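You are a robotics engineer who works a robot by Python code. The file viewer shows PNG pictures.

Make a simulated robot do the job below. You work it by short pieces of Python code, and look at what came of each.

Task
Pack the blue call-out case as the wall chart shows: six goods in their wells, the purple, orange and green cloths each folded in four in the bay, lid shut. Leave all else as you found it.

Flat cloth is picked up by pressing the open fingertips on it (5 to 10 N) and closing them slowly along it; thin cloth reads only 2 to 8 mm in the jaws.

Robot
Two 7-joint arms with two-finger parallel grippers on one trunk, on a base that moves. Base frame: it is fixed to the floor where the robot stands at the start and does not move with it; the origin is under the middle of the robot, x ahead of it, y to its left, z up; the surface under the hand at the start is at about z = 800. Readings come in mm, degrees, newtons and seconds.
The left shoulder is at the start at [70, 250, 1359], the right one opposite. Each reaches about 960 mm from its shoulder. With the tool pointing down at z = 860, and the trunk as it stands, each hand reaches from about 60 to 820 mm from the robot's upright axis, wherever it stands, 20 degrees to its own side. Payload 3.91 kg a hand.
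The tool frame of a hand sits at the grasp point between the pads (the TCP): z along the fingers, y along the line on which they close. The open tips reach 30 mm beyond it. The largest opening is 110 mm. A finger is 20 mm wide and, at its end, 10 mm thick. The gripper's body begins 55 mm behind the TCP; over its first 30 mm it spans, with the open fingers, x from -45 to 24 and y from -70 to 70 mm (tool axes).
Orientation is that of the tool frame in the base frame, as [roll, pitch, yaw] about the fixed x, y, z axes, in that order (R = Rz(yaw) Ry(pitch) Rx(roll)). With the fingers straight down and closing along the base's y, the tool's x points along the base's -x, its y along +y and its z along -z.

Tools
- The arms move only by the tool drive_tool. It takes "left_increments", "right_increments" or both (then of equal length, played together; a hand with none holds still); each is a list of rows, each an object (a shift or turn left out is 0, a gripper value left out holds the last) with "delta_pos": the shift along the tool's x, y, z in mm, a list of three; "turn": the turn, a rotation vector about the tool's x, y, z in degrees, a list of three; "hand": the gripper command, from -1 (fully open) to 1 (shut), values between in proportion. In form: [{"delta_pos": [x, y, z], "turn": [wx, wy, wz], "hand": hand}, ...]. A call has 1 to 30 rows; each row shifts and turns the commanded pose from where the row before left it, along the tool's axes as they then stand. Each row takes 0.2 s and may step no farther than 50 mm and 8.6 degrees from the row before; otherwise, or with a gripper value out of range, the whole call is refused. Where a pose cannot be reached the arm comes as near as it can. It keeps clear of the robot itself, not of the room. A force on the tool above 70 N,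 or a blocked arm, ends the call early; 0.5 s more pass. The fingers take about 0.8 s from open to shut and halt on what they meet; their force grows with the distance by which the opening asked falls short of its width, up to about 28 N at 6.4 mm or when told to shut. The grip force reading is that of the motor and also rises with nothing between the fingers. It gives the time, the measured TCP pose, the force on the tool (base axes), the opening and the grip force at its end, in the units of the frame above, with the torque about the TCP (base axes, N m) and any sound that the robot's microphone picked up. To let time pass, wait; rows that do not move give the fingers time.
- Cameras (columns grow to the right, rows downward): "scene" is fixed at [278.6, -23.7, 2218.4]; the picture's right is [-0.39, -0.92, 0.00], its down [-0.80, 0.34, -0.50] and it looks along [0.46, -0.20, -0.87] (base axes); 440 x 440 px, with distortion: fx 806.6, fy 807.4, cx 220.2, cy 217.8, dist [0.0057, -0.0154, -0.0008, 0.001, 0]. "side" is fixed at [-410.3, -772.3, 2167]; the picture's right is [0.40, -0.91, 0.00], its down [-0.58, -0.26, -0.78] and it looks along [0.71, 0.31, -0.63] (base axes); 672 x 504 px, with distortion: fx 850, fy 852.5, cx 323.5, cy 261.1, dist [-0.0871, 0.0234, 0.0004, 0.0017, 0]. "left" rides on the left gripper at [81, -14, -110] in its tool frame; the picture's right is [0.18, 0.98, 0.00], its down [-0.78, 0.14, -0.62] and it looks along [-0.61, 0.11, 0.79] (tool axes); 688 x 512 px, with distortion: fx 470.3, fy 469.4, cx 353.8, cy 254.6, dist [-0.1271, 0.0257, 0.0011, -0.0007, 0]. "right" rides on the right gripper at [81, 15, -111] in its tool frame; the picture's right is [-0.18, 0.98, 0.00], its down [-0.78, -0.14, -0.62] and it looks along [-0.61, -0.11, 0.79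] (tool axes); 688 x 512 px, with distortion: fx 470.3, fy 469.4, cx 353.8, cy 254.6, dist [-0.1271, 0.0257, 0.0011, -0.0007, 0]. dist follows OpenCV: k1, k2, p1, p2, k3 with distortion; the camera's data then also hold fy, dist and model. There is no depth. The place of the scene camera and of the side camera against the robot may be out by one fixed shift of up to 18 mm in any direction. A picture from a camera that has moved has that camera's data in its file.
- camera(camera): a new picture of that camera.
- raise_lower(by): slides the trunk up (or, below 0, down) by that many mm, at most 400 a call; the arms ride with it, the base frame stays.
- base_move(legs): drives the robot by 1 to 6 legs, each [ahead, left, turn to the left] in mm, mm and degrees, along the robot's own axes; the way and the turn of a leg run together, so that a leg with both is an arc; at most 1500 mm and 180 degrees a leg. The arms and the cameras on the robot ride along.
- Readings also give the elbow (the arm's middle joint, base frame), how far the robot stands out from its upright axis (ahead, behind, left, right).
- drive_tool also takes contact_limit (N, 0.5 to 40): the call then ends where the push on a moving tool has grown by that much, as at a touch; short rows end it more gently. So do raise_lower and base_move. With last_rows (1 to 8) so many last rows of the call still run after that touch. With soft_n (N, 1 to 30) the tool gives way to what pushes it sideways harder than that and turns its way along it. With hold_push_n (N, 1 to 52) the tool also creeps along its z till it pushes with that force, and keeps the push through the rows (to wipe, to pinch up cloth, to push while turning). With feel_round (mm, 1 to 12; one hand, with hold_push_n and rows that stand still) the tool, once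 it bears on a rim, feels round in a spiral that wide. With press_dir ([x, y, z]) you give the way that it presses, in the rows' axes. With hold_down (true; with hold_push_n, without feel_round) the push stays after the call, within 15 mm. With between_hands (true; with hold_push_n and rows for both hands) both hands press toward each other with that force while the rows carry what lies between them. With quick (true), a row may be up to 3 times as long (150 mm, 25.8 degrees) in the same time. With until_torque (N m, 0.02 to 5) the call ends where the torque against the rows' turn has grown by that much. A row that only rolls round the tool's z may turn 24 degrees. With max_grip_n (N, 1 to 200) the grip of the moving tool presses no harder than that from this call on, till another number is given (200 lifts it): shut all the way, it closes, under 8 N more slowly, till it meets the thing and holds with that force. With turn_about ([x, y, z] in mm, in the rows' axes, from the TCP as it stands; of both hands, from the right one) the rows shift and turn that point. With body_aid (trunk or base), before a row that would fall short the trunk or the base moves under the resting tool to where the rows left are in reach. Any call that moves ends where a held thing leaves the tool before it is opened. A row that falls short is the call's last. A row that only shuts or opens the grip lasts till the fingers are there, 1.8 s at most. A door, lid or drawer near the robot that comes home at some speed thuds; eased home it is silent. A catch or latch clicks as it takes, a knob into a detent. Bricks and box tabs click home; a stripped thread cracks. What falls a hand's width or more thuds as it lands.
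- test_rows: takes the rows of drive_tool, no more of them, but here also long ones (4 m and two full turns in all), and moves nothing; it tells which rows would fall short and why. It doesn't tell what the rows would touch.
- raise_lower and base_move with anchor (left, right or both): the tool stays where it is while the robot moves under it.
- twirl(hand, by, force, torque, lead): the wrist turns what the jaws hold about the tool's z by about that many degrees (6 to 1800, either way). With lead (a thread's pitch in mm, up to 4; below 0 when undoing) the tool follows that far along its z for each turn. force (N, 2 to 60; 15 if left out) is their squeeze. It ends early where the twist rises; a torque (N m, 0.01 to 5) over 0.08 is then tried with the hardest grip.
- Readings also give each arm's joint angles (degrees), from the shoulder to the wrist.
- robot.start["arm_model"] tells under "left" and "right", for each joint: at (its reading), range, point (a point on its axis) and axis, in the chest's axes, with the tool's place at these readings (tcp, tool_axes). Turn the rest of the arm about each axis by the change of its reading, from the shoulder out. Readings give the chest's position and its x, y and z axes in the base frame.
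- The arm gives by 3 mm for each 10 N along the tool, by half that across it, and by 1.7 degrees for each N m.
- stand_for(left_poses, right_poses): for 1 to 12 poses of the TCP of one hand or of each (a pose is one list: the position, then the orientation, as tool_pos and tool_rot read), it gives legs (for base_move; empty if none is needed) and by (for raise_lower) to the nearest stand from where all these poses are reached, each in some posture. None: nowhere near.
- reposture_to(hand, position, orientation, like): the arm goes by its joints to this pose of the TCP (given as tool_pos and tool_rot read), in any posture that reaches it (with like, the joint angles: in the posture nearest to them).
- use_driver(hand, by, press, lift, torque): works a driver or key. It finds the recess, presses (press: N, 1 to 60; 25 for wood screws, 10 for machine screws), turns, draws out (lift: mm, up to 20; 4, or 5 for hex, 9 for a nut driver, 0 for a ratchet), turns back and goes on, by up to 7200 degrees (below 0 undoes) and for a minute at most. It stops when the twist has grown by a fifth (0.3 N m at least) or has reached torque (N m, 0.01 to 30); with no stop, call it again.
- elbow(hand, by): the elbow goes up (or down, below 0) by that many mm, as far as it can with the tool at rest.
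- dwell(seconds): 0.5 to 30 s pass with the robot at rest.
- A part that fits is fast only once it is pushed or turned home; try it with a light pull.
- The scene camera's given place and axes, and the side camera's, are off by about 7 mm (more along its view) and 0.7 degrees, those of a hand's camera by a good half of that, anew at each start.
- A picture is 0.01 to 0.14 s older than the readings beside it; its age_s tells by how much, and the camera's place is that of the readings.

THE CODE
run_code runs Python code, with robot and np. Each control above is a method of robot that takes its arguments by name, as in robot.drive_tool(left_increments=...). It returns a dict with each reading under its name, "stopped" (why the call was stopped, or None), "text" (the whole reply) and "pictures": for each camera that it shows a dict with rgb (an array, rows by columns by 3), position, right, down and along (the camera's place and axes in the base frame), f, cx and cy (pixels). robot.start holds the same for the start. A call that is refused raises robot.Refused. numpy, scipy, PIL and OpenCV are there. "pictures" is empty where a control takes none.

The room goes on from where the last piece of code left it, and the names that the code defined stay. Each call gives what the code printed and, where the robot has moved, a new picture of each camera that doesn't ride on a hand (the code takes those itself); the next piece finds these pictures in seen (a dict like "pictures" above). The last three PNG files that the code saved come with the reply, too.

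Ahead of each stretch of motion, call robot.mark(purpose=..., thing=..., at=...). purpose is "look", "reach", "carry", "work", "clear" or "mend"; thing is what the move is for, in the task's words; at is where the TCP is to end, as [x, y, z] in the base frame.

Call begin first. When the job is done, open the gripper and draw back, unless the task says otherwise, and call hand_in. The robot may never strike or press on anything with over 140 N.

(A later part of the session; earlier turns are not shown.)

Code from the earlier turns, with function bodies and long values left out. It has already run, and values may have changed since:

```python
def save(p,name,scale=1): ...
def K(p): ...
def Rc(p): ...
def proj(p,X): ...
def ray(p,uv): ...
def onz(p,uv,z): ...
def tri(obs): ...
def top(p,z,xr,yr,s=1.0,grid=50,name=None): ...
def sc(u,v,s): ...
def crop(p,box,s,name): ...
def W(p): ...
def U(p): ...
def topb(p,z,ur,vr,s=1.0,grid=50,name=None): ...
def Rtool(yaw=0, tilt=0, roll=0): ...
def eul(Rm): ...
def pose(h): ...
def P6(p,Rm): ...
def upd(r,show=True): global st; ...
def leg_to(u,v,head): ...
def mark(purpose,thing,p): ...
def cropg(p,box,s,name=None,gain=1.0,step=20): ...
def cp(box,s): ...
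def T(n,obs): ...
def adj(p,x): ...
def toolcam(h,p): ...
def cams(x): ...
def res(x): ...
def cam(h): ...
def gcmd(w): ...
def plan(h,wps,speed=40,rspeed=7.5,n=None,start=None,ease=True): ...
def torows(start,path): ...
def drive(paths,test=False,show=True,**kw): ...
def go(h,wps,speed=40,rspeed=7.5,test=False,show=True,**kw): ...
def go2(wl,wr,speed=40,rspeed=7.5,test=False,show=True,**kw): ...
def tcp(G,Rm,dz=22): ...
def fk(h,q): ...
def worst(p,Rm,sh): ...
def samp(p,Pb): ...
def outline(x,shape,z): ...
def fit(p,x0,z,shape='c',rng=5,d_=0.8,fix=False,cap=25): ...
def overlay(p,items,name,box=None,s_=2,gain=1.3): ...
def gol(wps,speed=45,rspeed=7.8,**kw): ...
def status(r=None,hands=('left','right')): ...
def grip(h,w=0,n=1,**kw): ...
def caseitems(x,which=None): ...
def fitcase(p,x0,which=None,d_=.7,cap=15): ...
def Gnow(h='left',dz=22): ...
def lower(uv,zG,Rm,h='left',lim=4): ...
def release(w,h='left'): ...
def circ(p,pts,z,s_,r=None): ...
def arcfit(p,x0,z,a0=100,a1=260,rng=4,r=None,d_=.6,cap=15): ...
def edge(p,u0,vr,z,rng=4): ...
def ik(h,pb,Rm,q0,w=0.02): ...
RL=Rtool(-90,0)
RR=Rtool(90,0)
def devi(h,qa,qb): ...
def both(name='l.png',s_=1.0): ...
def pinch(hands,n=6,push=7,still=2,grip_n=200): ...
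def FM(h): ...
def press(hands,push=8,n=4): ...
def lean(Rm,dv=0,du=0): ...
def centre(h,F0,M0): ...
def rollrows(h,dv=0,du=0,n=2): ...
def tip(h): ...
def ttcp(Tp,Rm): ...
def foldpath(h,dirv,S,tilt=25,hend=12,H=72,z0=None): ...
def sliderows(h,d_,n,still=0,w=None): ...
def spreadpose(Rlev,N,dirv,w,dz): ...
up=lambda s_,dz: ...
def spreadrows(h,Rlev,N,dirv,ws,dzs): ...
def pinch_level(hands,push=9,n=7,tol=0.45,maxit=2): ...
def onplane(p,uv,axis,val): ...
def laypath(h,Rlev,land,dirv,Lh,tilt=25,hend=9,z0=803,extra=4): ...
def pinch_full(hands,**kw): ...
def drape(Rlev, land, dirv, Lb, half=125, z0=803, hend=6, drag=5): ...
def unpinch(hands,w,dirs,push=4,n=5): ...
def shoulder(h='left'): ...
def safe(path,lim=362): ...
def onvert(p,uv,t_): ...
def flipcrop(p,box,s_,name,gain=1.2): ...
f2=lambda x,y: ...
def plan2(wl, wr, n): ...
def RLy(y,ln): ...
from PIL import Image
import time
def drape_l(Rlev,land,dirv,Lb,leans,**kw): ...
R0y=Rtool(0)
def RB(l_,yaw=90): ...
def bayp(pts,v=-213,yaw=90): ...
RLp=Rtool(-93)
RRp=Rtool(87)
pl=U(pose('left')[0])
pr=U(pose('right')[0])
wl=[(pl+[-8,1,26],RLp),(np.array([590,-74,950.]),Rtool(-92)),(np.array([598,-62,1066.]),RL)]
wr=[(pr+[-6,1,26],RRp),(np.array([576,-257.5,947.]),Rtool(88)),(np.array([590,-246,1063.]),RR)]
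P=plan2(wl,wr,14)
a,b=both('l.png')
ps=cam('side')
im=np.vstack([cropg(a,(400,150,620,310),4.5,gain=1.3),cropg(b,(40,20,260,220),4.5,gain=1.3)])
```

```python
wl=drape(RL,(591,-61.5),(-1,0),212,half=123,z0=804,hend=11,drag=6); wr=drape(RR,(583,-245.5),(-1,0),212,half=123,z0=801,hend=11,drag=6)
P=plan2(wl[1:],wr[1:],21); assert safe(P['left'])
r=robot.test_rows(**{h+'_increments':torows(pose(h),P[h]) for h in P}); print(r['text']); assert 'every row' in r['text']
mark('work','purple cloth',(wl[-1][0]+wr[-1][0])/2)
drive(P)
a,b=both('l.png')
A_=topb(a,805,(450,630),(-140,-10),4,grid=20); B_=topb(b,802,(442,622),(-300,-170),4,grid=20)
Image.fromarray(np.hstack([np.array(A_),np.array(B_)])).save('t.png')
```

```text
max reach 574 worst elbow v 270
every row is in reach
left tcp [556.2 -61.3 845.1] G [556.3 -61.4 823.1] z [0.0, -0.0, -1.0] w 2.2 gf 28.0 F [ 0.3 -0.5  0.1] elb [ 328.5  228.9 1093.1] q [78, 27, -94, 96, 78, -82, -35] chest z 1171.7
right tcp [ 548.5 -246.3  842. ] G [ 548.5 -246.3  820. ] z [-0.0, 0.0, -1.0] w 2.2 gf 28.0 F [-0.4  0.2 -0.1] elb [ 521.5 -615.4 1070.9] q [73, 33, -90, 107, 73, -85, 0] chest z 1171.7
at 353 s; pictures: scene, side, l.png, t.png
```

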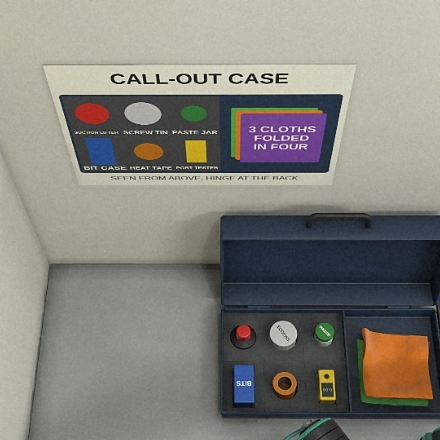

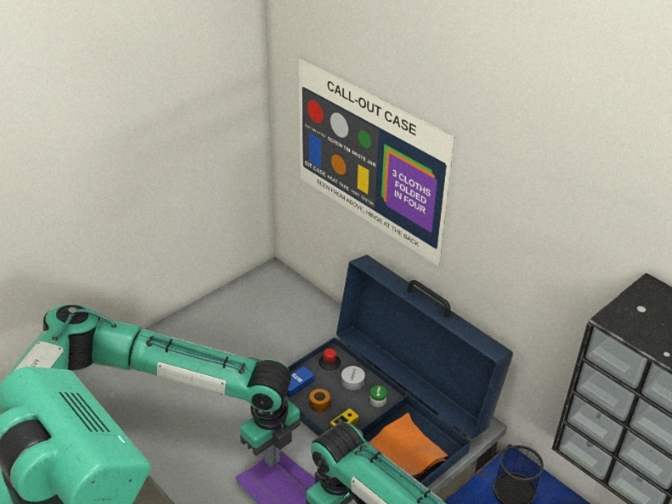

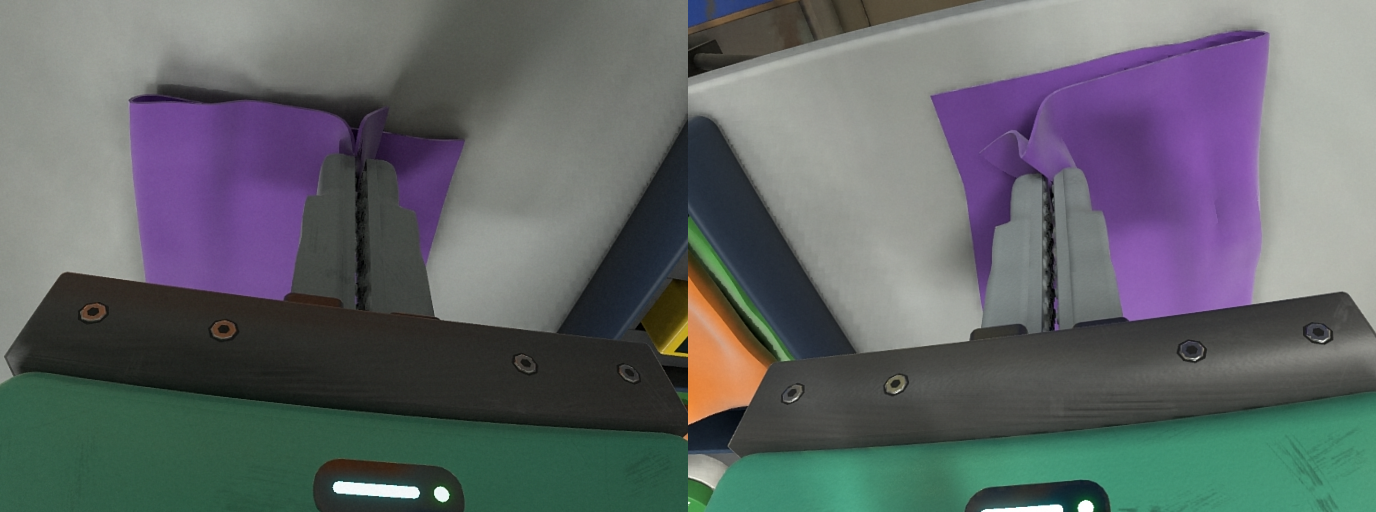

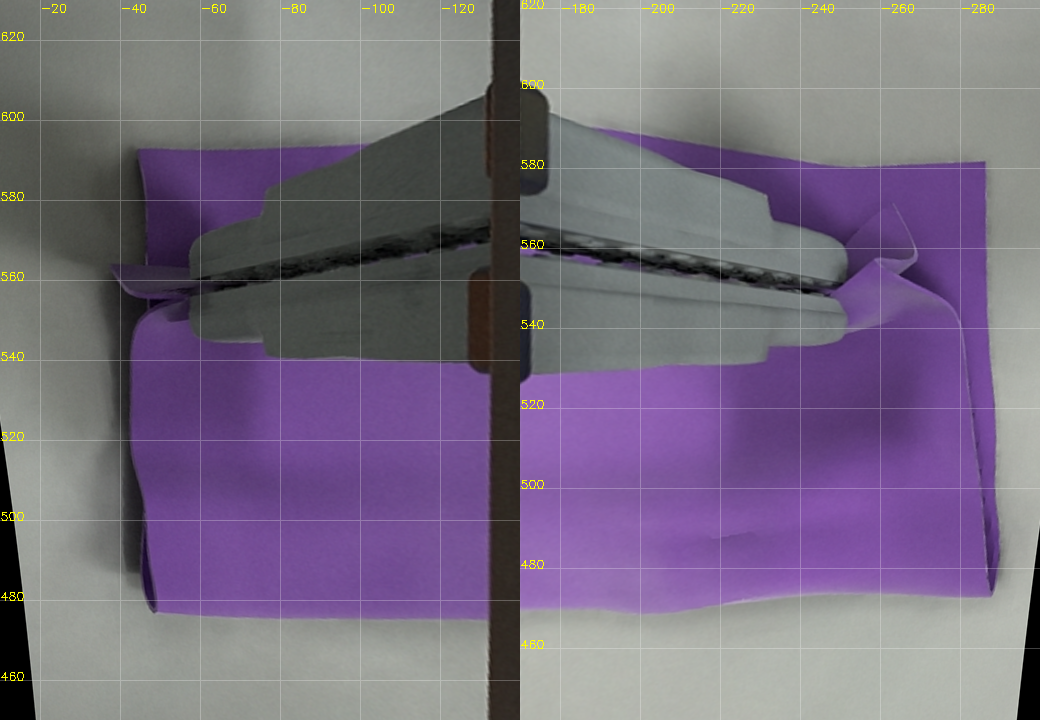

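```python
mark('work','purple cloth',(570,-156,834))
P=plan2([(ttcp([558,-63,811],RL),RL),(ttcp([557.5,-64,807.5],RL),RL)],[(ttcp([548,-248,808],RR),RR),(ttcp([547.5,-249,804.5],RR),RR)],4)
drive(P)
unpinch(['left','right'],32,{'left':(1,0),'right':(1,0)},push=4,n=5)
a,b=both('l.png')
```

```text
left tcp [557.3 -63.9 837.7] G [557.3 -63.8 815.7] z [-0.0, 0.01, -1.0] w 2.2 gf 27.9 F [ 0.  -1.1  0.4] elb [ 331.   225.5 1089. ] q [77, 27, -94, 96, 77, -82, -34] chest z 1171.7
right tcp [ 547.9 -248.9  834.3] G [ 547.9 -248.9  812.3] z [-0.0, -0.0, -1.0] w 2.2 gf 28.1 F [-0.1  0.6  0.4] elb [ 520.6 -618.  1068. ] q [72, 33, -91, 107, 73, -84, -1] chest z 1171.7
left tcp [573.5 -64.  835.5] G [573.4 -63.8 813.5] z [-0.0, 0.01, -1.0] w 31.4 gf 0.1 F [-0.4 -0.2  3.1] elb [ 336.9  216.3 1087. ] q [77, 25, -94, 92, 78, -82, -36] chest z 1171.7
right tcp [ 563.8 -249.   831.3] G [ 563.8 -249.   809.3] z [-0.0, -0.0, -1.0] w 31.7 gf 0.0 F [-0.7 -0.2  1.3] elb [ 520.6 -615.5 1067.1] q [72, 33, -90, 104, 73, -84, -3] chest z 1171.7
at 357 s; pictures: scene, side, l.png
```

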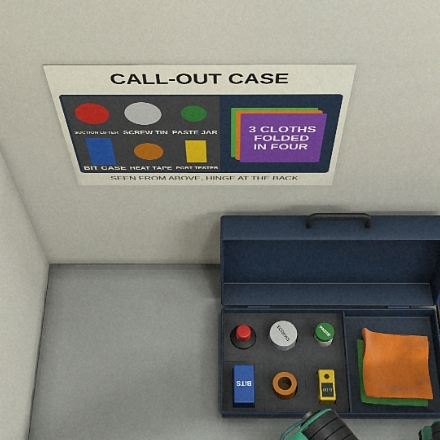

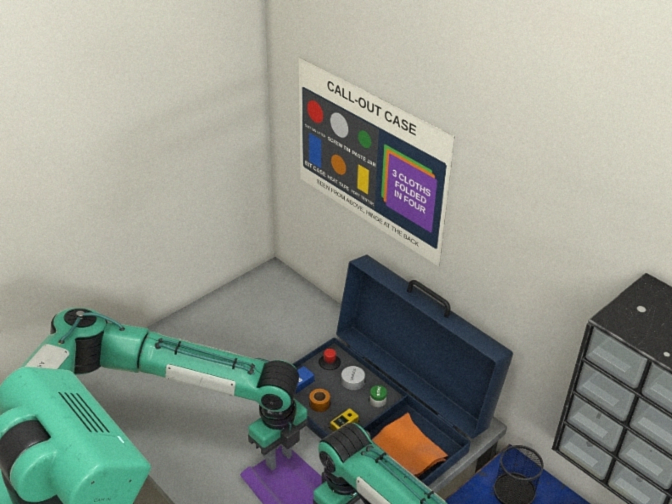

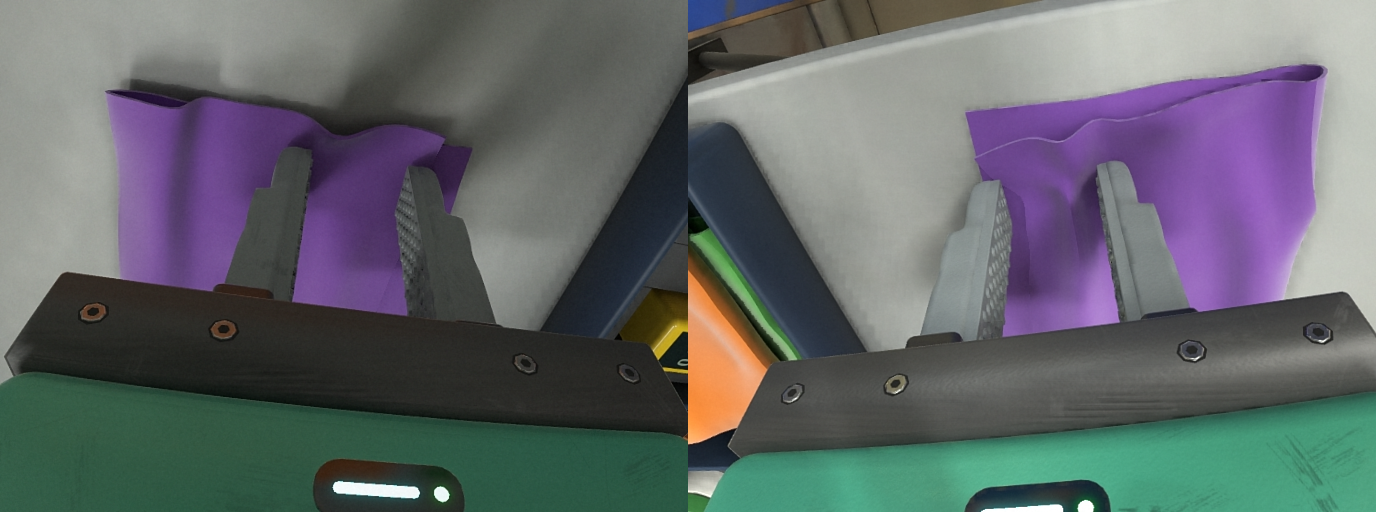

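```python
pl=U(pose('left')[0]); pr=U(pose('right')[0])
wl=[(pl+[0,3,34],RL,32),(np.array([585,70,945.]),Rtool(-100),32),(np.array([600,225,975.]),Rtool(-110),32)]
wr=[(pr+[0,0,32],Rtool(80),34),(np.array([540,-215,900.]),Rtool(42),50),(np.array([522,-166,905.]),R0y,64)]
P=plan2(wl,wr,17); assert safe(P['left'])
r=robot.test_rows(**{h+'_increments':torows(pose(h),P[h]) for h in P}); print(r['text']); assert 'every row' in r['text']
mark('reach','purple cloth',(522,-166,905))
drive(P)
b=cam('right'); topb(b,802,(430,630),(-320,-10),3,grid=20,name='t.png'); save(b,'l.png',1.5)
```

```text
max reach 624 worst elbow v 318
every row is in reach
left tcp [600.2 224.6 972.6] G [600.4 224.6 950.6] z [0.01, -0.0, -1.0] w 31.7 gf 0.0 F [ 0.6 -0.3  0.3] elb [ 237.5  319.2 1162. ] q [88, 47, -88, 79, 88, -90, -92] chest z 1170.2
right tcp [ 522.  -165.7  904.1] G [ 522.  -165.7  882.1] z [-0.0, -0.0, -1.0] w 62.7 gf 0.1 F [ 0.  -0.3  0. ] elb [ 534.3 -535.8 1059.8] q [73, 21, -81, 104, 75, -97, 96] chest z 1170.2
at 361 s; pictures: scene, side, t.png, l.png
```

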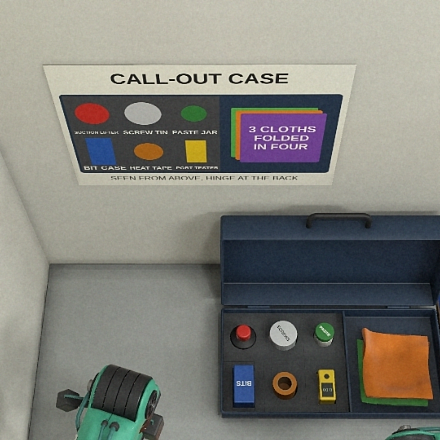

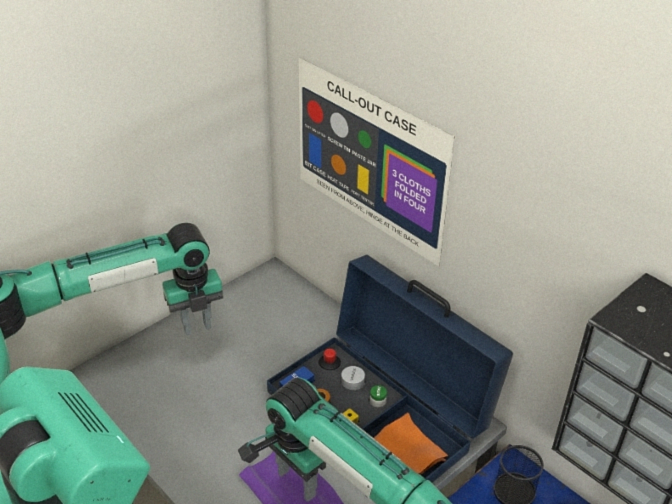

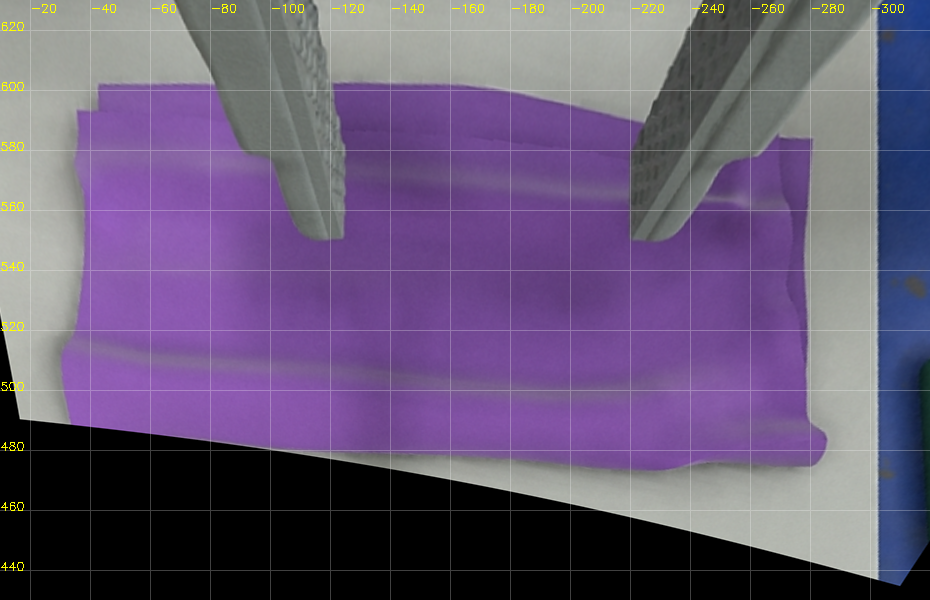

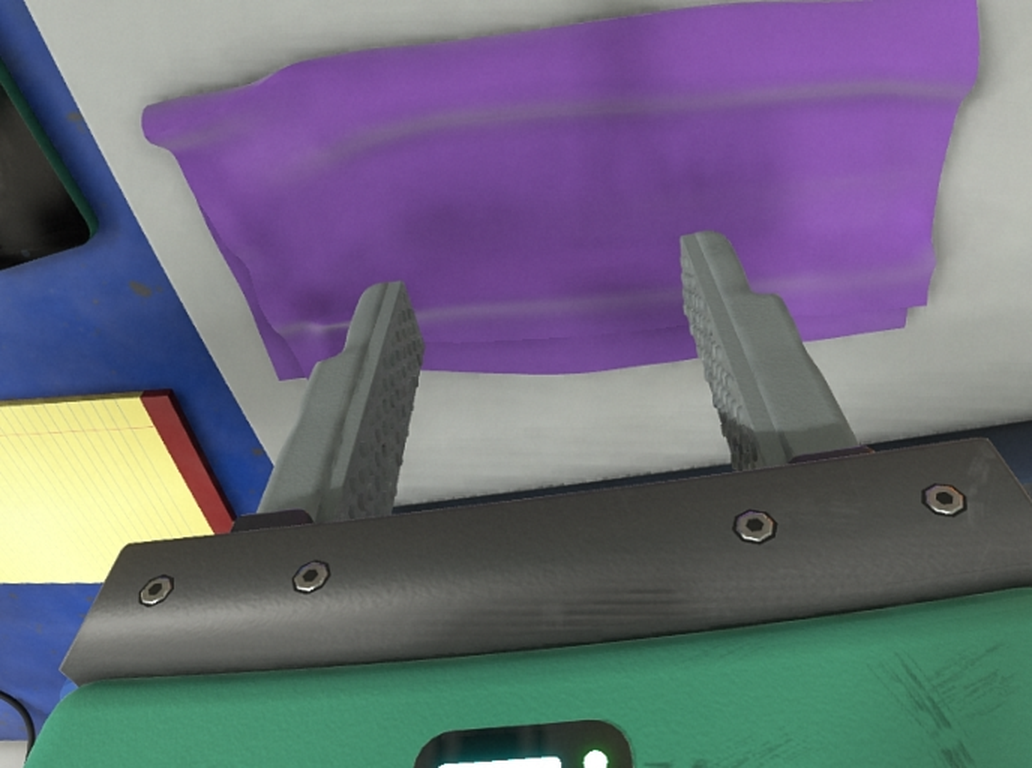

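```python
SHOW=['right']
Rg=Rtool(-2)
wp=[(ttcp([534,-158,832],Rg),Rg,66),(ttcp([536,-157,806.5],Rg),Rg,66)]
mark('reach','purple cloth',(536,-157,832))
r=go('right',wp,speed=25)
assert not r['stopped'] and abs(tip('right')[2]-806.5)<3
mark('work','purple cloth',(536,-157,832))
pinch_full(['right'],push=8,n=12)
b=cam('right'); 
topb(b,802,(430,630),(-320,-10),3,grid=20,name='t.png'); save(b,'l.png',1.5)
```

```text
right tcp [ 536.1 -157.3  836. ] G [ 536.2 -157.3  814. ] z [0.01, -0.0, -1.0] w 65.6 gf 0.0 F [-0.1 -0.2  0.3] elb [ 523.7 -529.4 1027. ] q [68, 20, -84, 99, 68, -91, 94] chest z 1170.3
right tcp [ 536.  -157.2  831. ] G [ 536.1 -157.1  809. ] z [0.01, 0.0, -1.0] w 65.6 gf 0.1 F [-0.5 -0.3  5.4] elb [ 522.8 -529.9 1024. ] q [67, 20, -84, 98, 68, -91, 94] chest z 1170.2
right load centre along y 1.9 of 36.0 fz 5.1
right tcp [ 536.4 -156.1  832.4] G [ 536.5 -156.   810.4] z [0.01, 0.0, -1.0] w 7.4 gf 10.4 F [0.2 1.2 7.9] elb [ 522.4 -529.  1024. ] q [67, 20, -84, 98, 68, -91, 93] chest z 1170.1
at 374 s; pictures: scene, side, t.png, l.png
```

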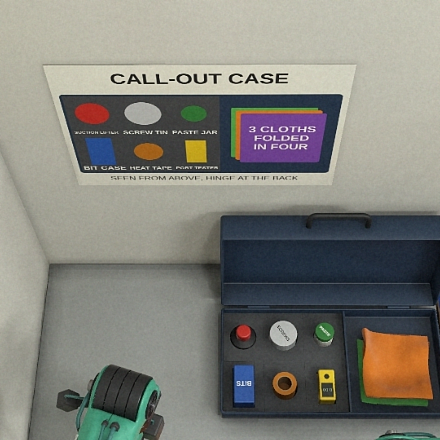

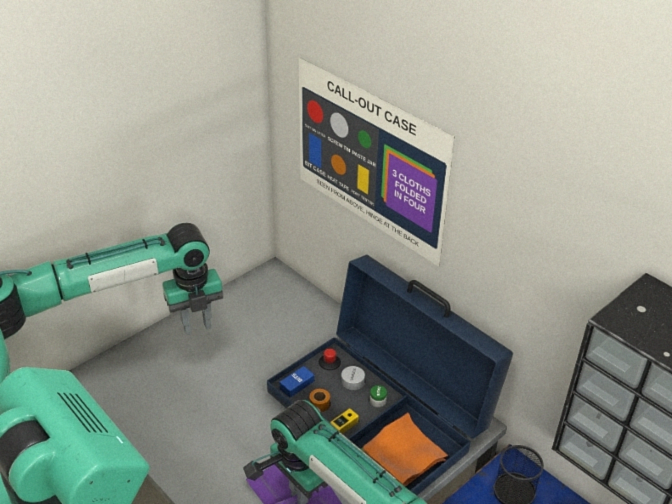

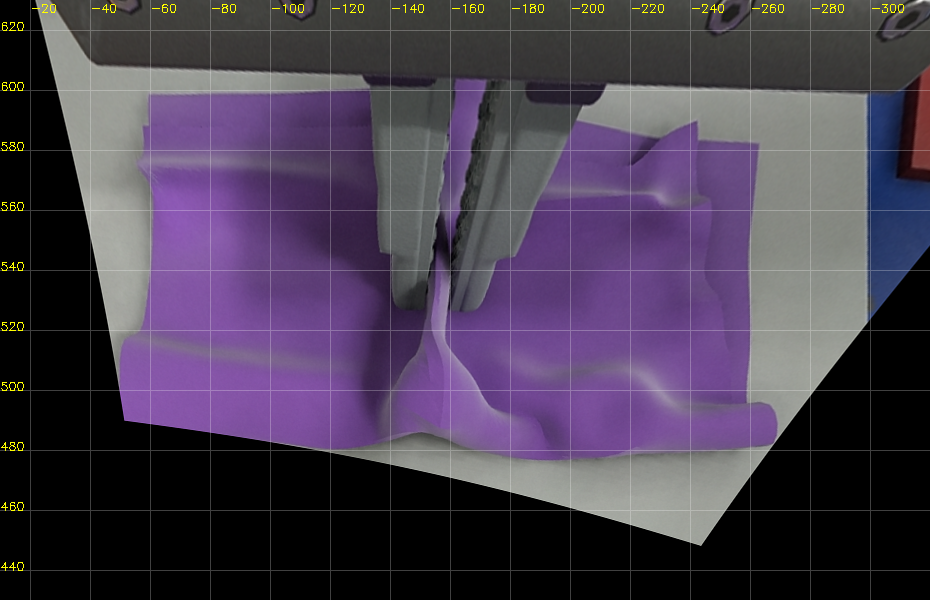

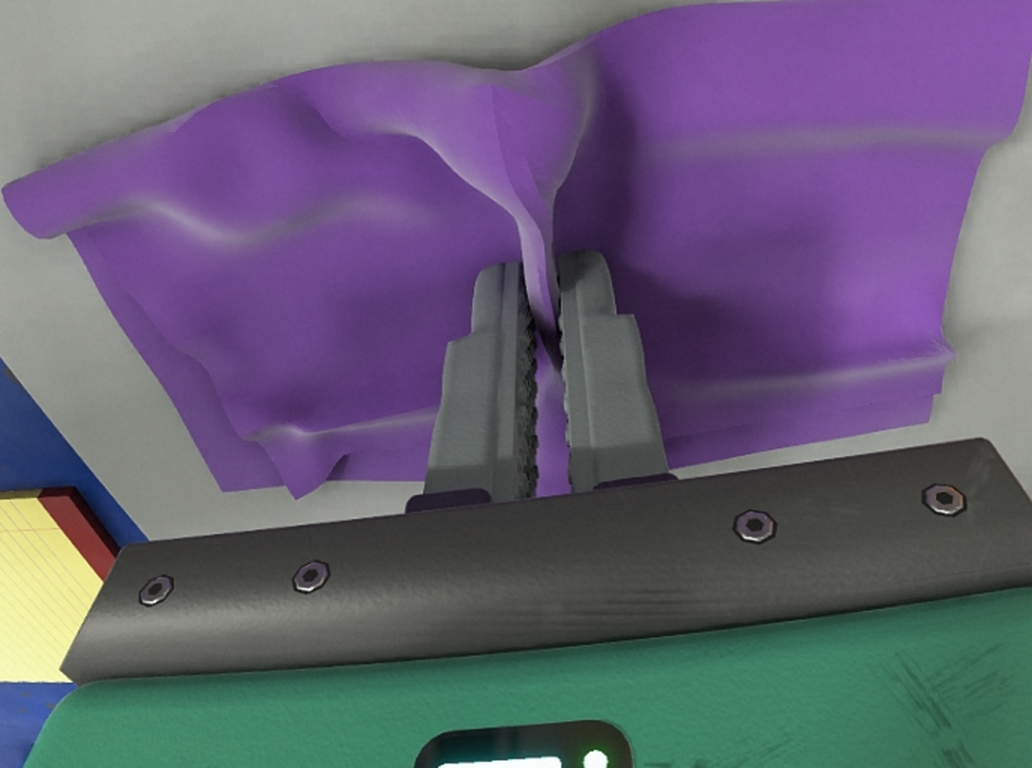

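```python
mark('carry','purple cloth',(540,-157,980))
go('right',[(np.array([536,-156.5,850.]),Rg,0),(np.array([540,-157,980.]),Rg,0)],speed=16)
b=cam('right'); save(b,'l.png',1.5)
ps=cam('side'); cropg(ps,(200,380,380,504),5,'side.png');
```

```text
right tcp [ 539.9 -157.8  975.6] G [ 539.9 -157.8  953.6] z [-0.0, -0.0, -1.0] w 3.2 gf 27.9 F [-0.1 -0.3 -0.3] elb [ 545.2 -525.8 1109.1] q [80, 20, -79, 102, 82, -100, 97] chest z 1170.9
at 377 s; pictures: scene, side, l.png, side.png
```

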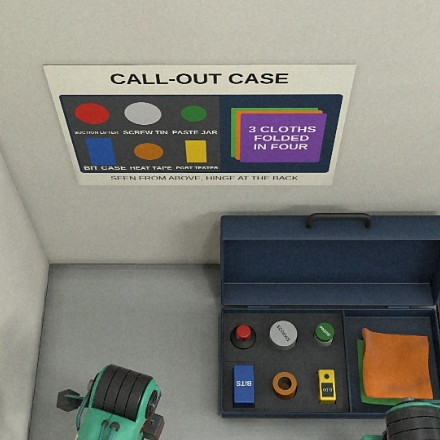

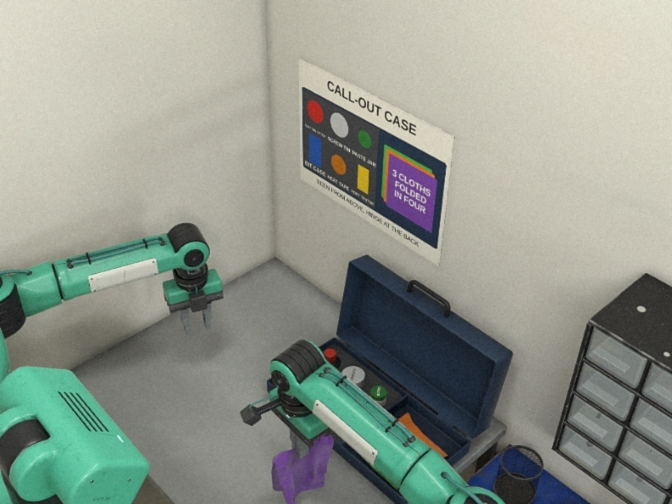

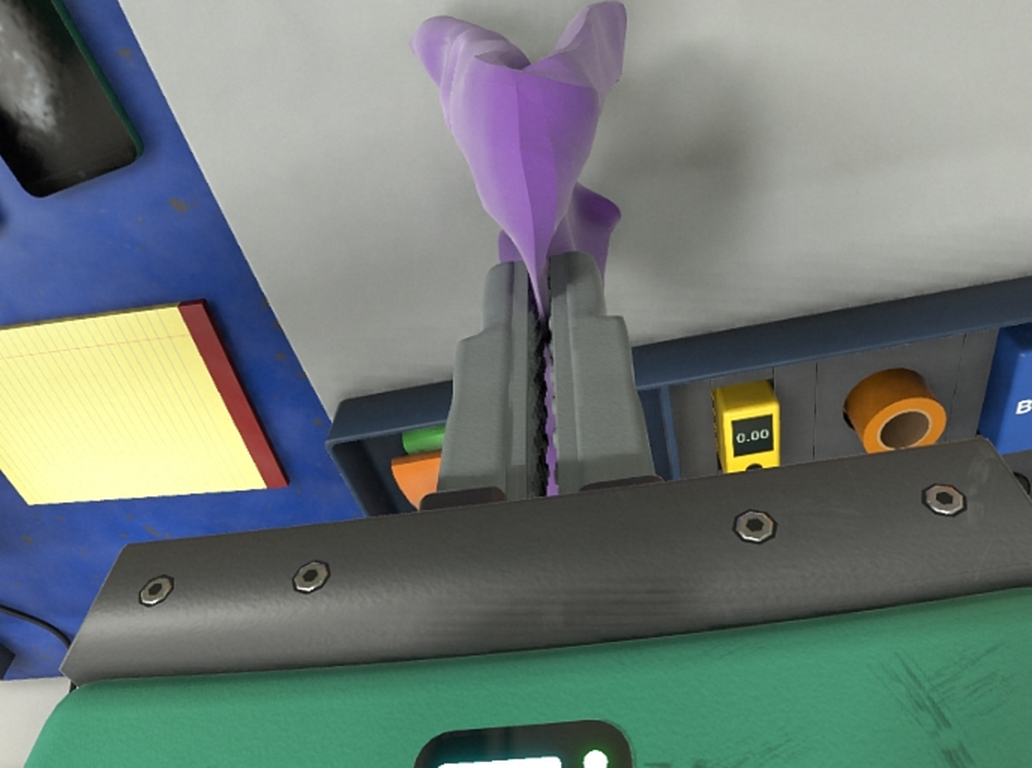

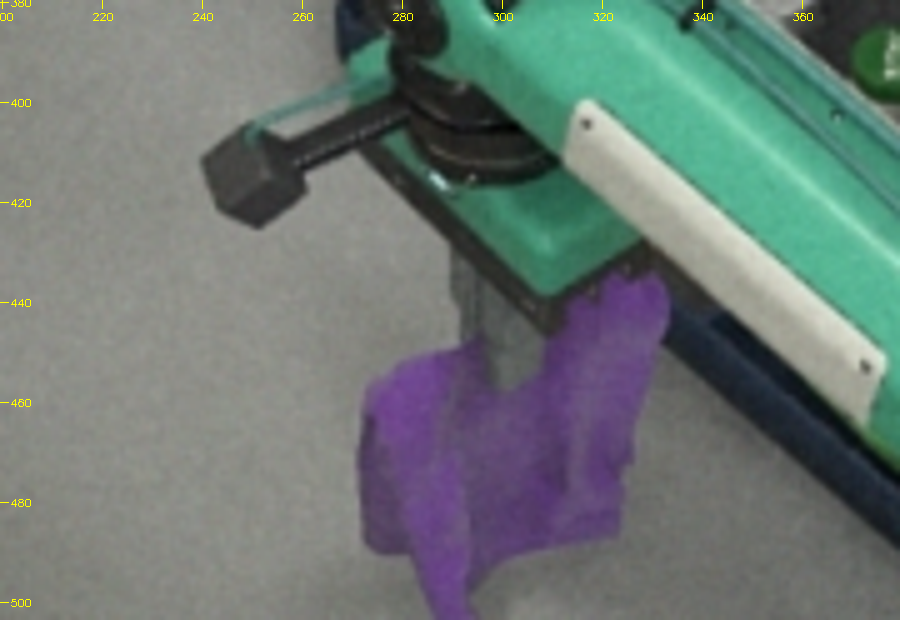

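```python
wp=[(ttcp([610,-178,985],RB(9,28)),RB(9,28),0),(ttcp([710,-203,985],RB(23,68)),RB(23,68),0),(ttcp([785,-213,970],RB(33)),RB(33),0),(ttcp([820,-214,950],RB(35)),RB(35),0)]
mark('carry','purple cloth',wp[-1][0])
go('right',wp,speed=28)
time.sleep(1.5)
b=cam('right'); save(b,'l.png',1.5)
q=cam('scene'); cropg(q,(330,280,440,430),6,'scene.png',gain=1.2);
```

```text
right tcp [ 802.6 -214.2  974. ] G [ 815.2 -214.1  956. ] z [0.58, 0.0, -0.82] w 3.2 gf 28.6 F [-0.2  0.7 -0.2] elb [ 546.9 -557.8 1163. ] q [89, 25, -94, 81, 56, -75, -14] chest z 1169.2
at 382 s; pictures: scene, side, l.png, scene.png
```

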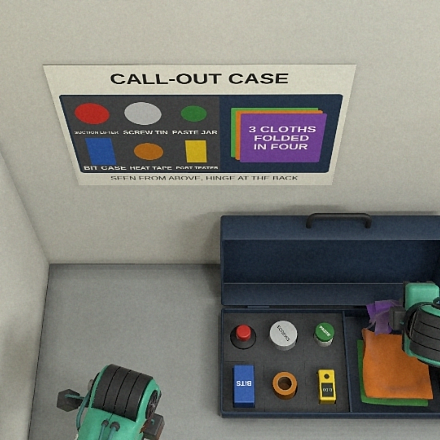

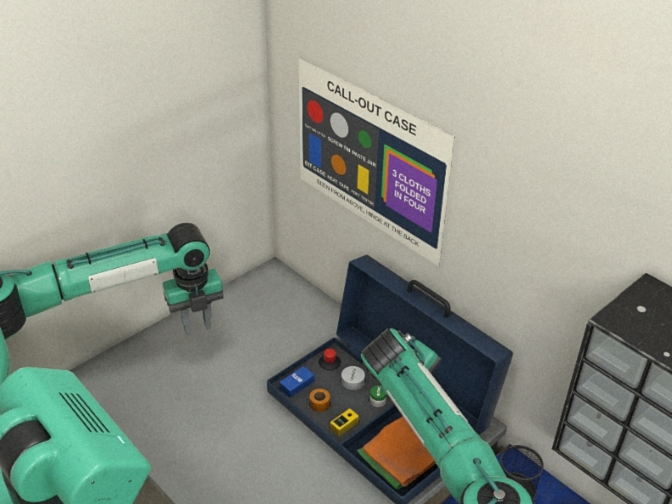

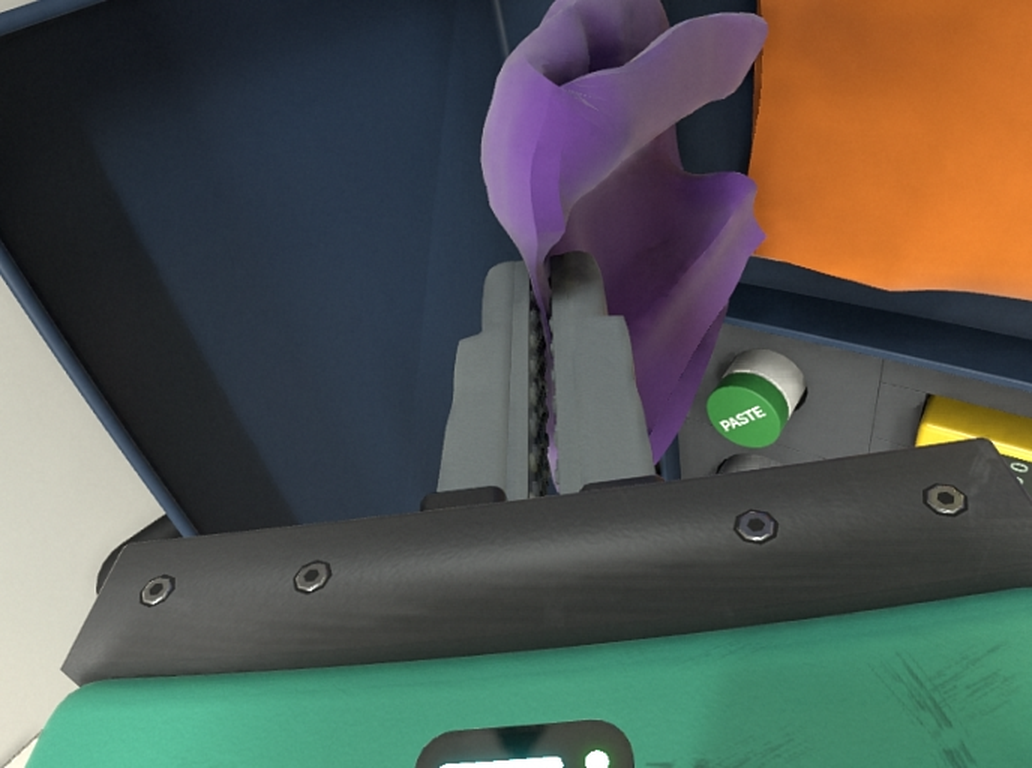

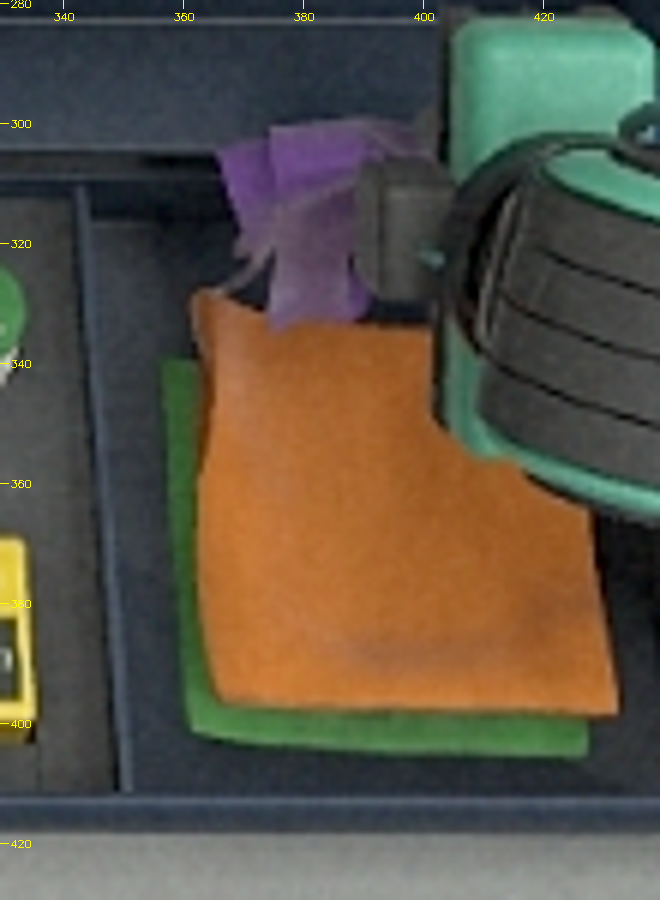

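```python
T('corner',[(b,(510,158)),(q,(374.5,334))]); print(tip('right'))
ps=cam('side'); T('orange near-left',[(ps,(363.5,445)),(q,(365.5,396))])
wp=bayp([(832,931,35),(825,915,35),(795,895,34),(760,866,33),(732,844,32),(713,833,32)],v=-215)
mark('carry','purple cloth',wp[-1][0])
go('right',wp,speed=13)
b=cam('right'); save(b,'l.png',1.5)
q=cam('scene'); cropg(q,(330,290,440,430),6,'scene.png',gain=1.2);
```

```text
corner [ 806.5 -179.6  848.6] [2.2, 2.2]
[ 819.8 -214.1  949.5]
orange near-left [ 704.1 -158.3  826.8] [2.9, 2.9]
right tcp [ 697.2 -214.5  858.5] G [ 708.8 -214.5  839.8] z [0.53, -0.0, -0.85] w 3.2 gf 27.9 F [ 0.1  0.5 -0.1] elb [ 539.7 -573.9 1105.8] q [80, 27, -99, 96, 47, -77, 3] chest z 1169.9
at 385 s; pictures: scene, side, l.png, scene.png
```

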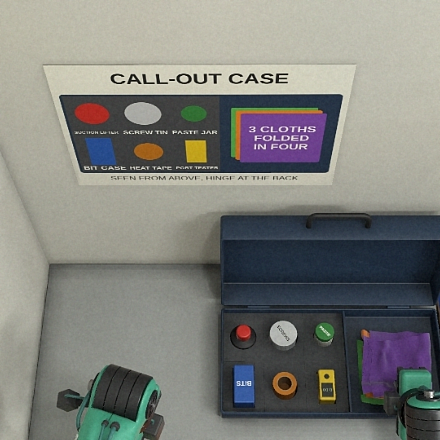

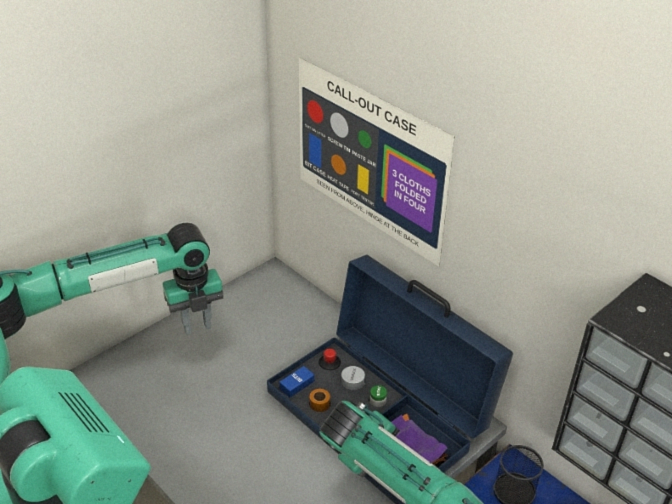

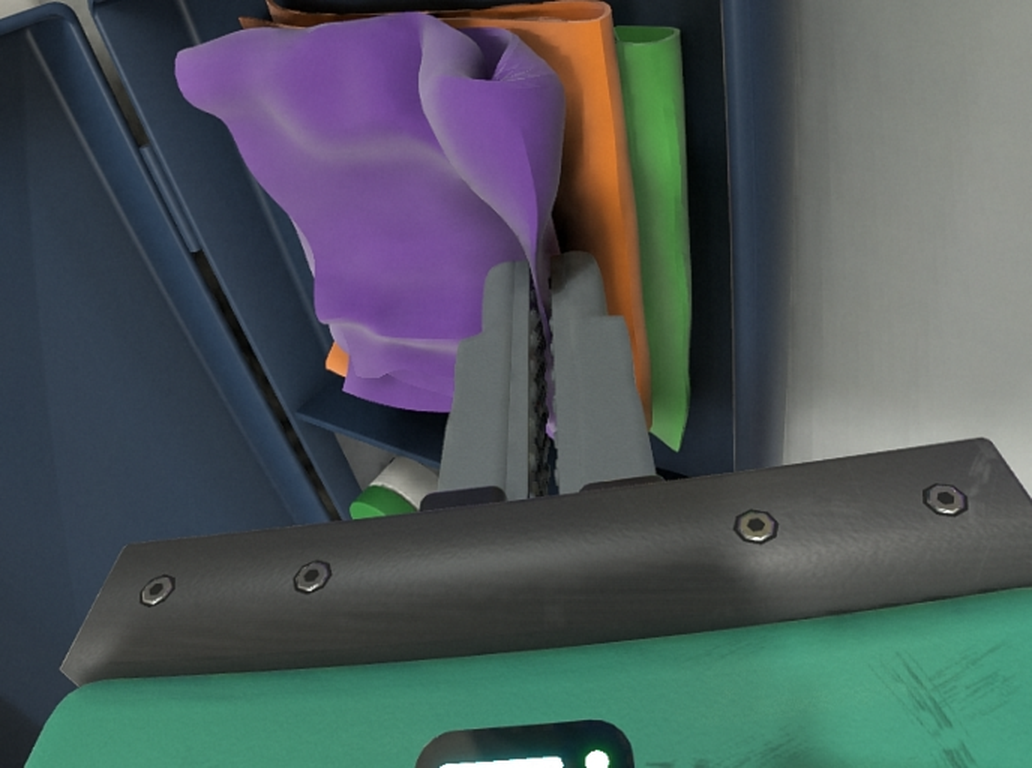

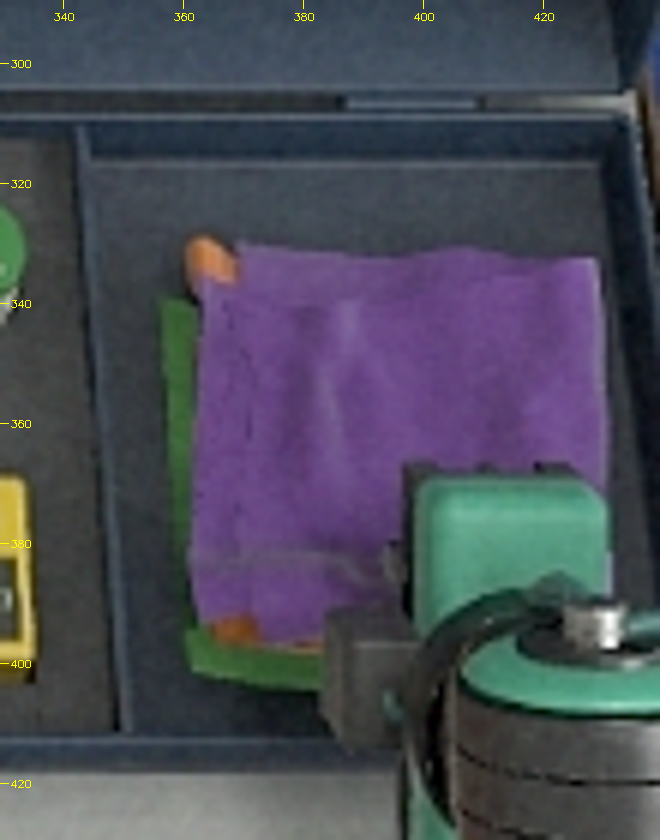

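```python
mark('clear','purple cloth',(640,-214,935))
grip('right',12,n=2)
pr,Rr=pose('right'); pr=U(pr); zt=U(Rr[:,2])
wp=[(pr-zt*18+[-6,0,0],RB(32),12),(pr-zt*45+[-10,0,0],RB(32),12),(pr-zt*100+[-6,0,0],RB(32),20)]
go('right',wp,speed=18)
b=cam('right'); save(b,'l.png',1.5)
q=cam('scene'); cropg(q,(330,290,440,430),6,'scene.png',gain=1.2);
ps=cam('side'); cropg(ps,(340,390,480,504),6,'side.png');
```

```text
right tcp [ 697.4 -214.   858.5] G [ 709.  -214.   839.8] z [0.53, -0.0, -0.85] w 12.2 gf 0.0 F [-0.1  0.4 -0.1] elb [ 539.3 -572.7 1106.1] q [80, 27, -99, 95, 47, -77, 2] chest z 1169.9
right tcp [ 639.  -214.   943.8] G [ 650.6 -214.   925.1] z [0.53, 0.0, -0.85] w 20.5 gf 0.0 F [ 0.  -0.1 -0.1] elb [ 542.2 -584.8 1148. ] q [86, 29, -96, 108, 52, -87, 7] chest z 1172.4
at 388 s; pictures: scene, side, l.png, scene.png, side.png
```

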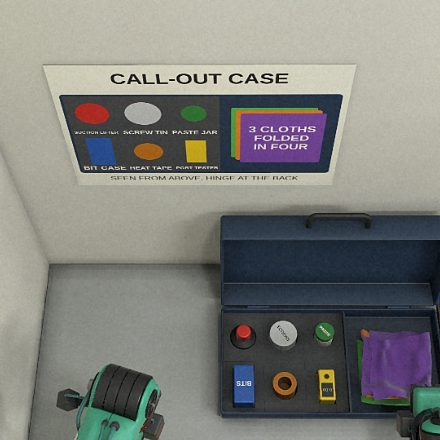

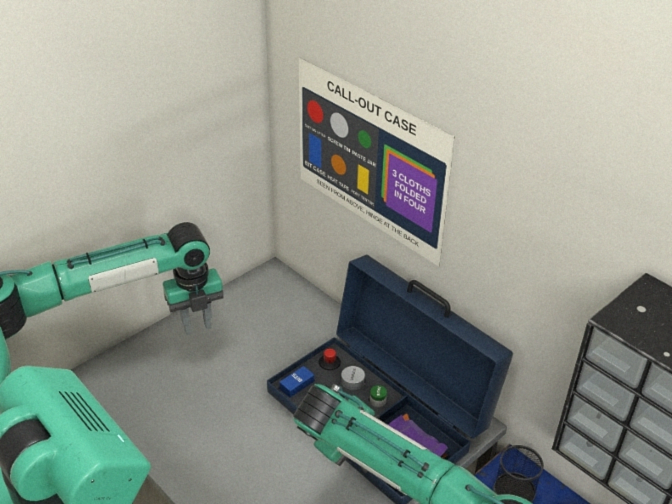

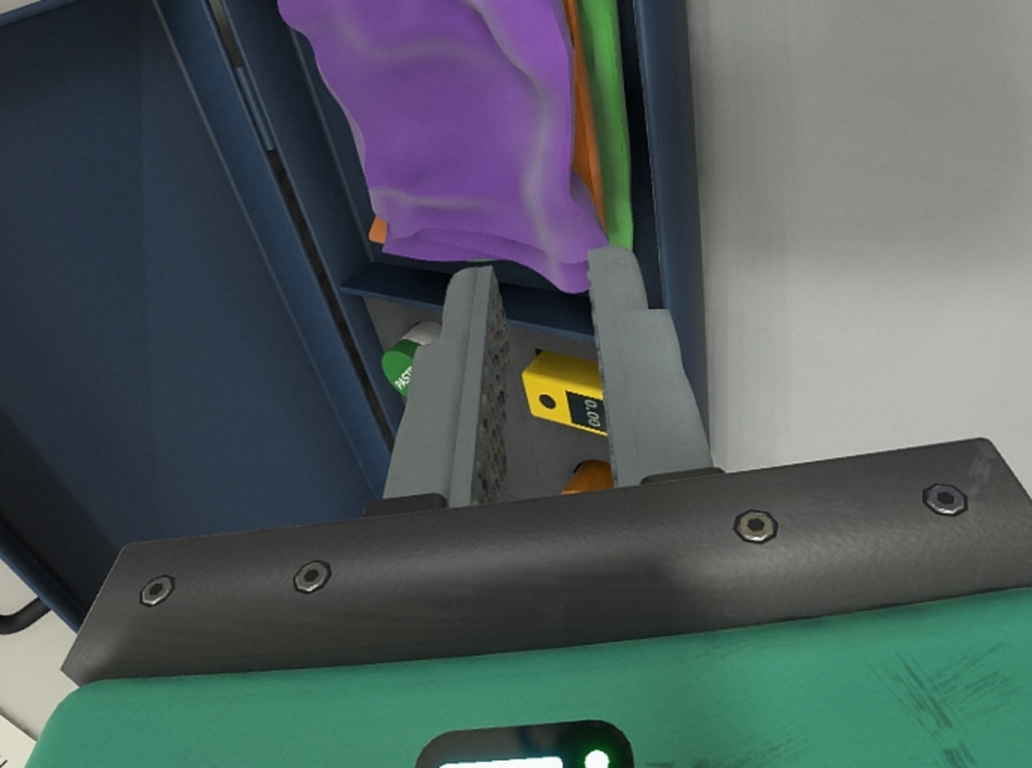

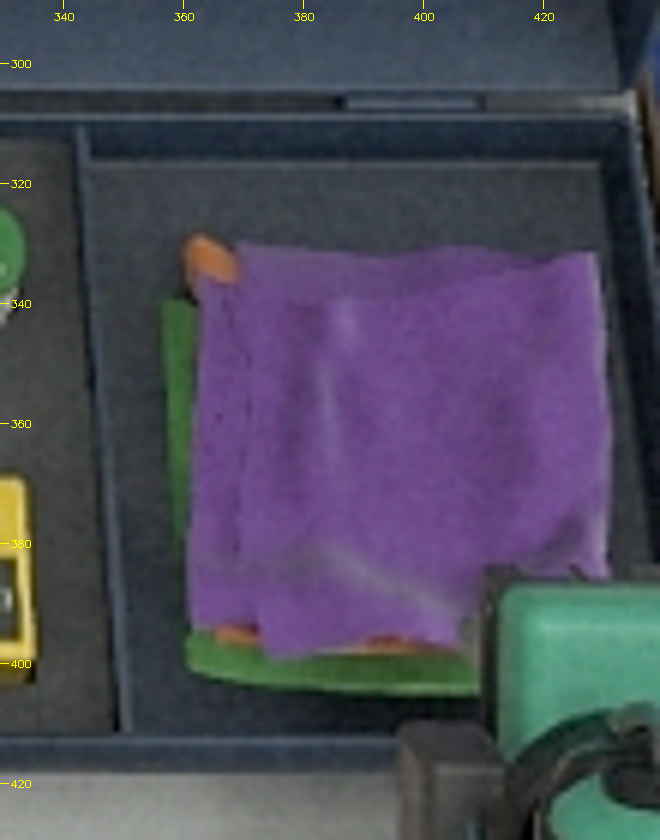

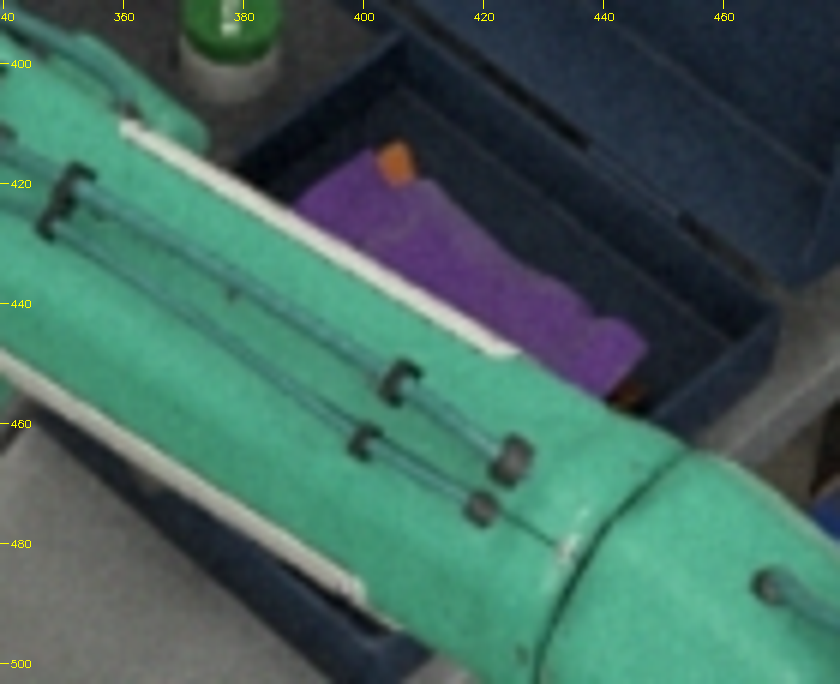

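```python
cropg(q,(200,200,440,330),5,'scene.png',gain=1.5,step=10);
cropg(ps,(325,240,525,450),5,'side.png',gain=1.5,step=10);
```

```text
at 388 s; pictures: scene.png, side.png
```

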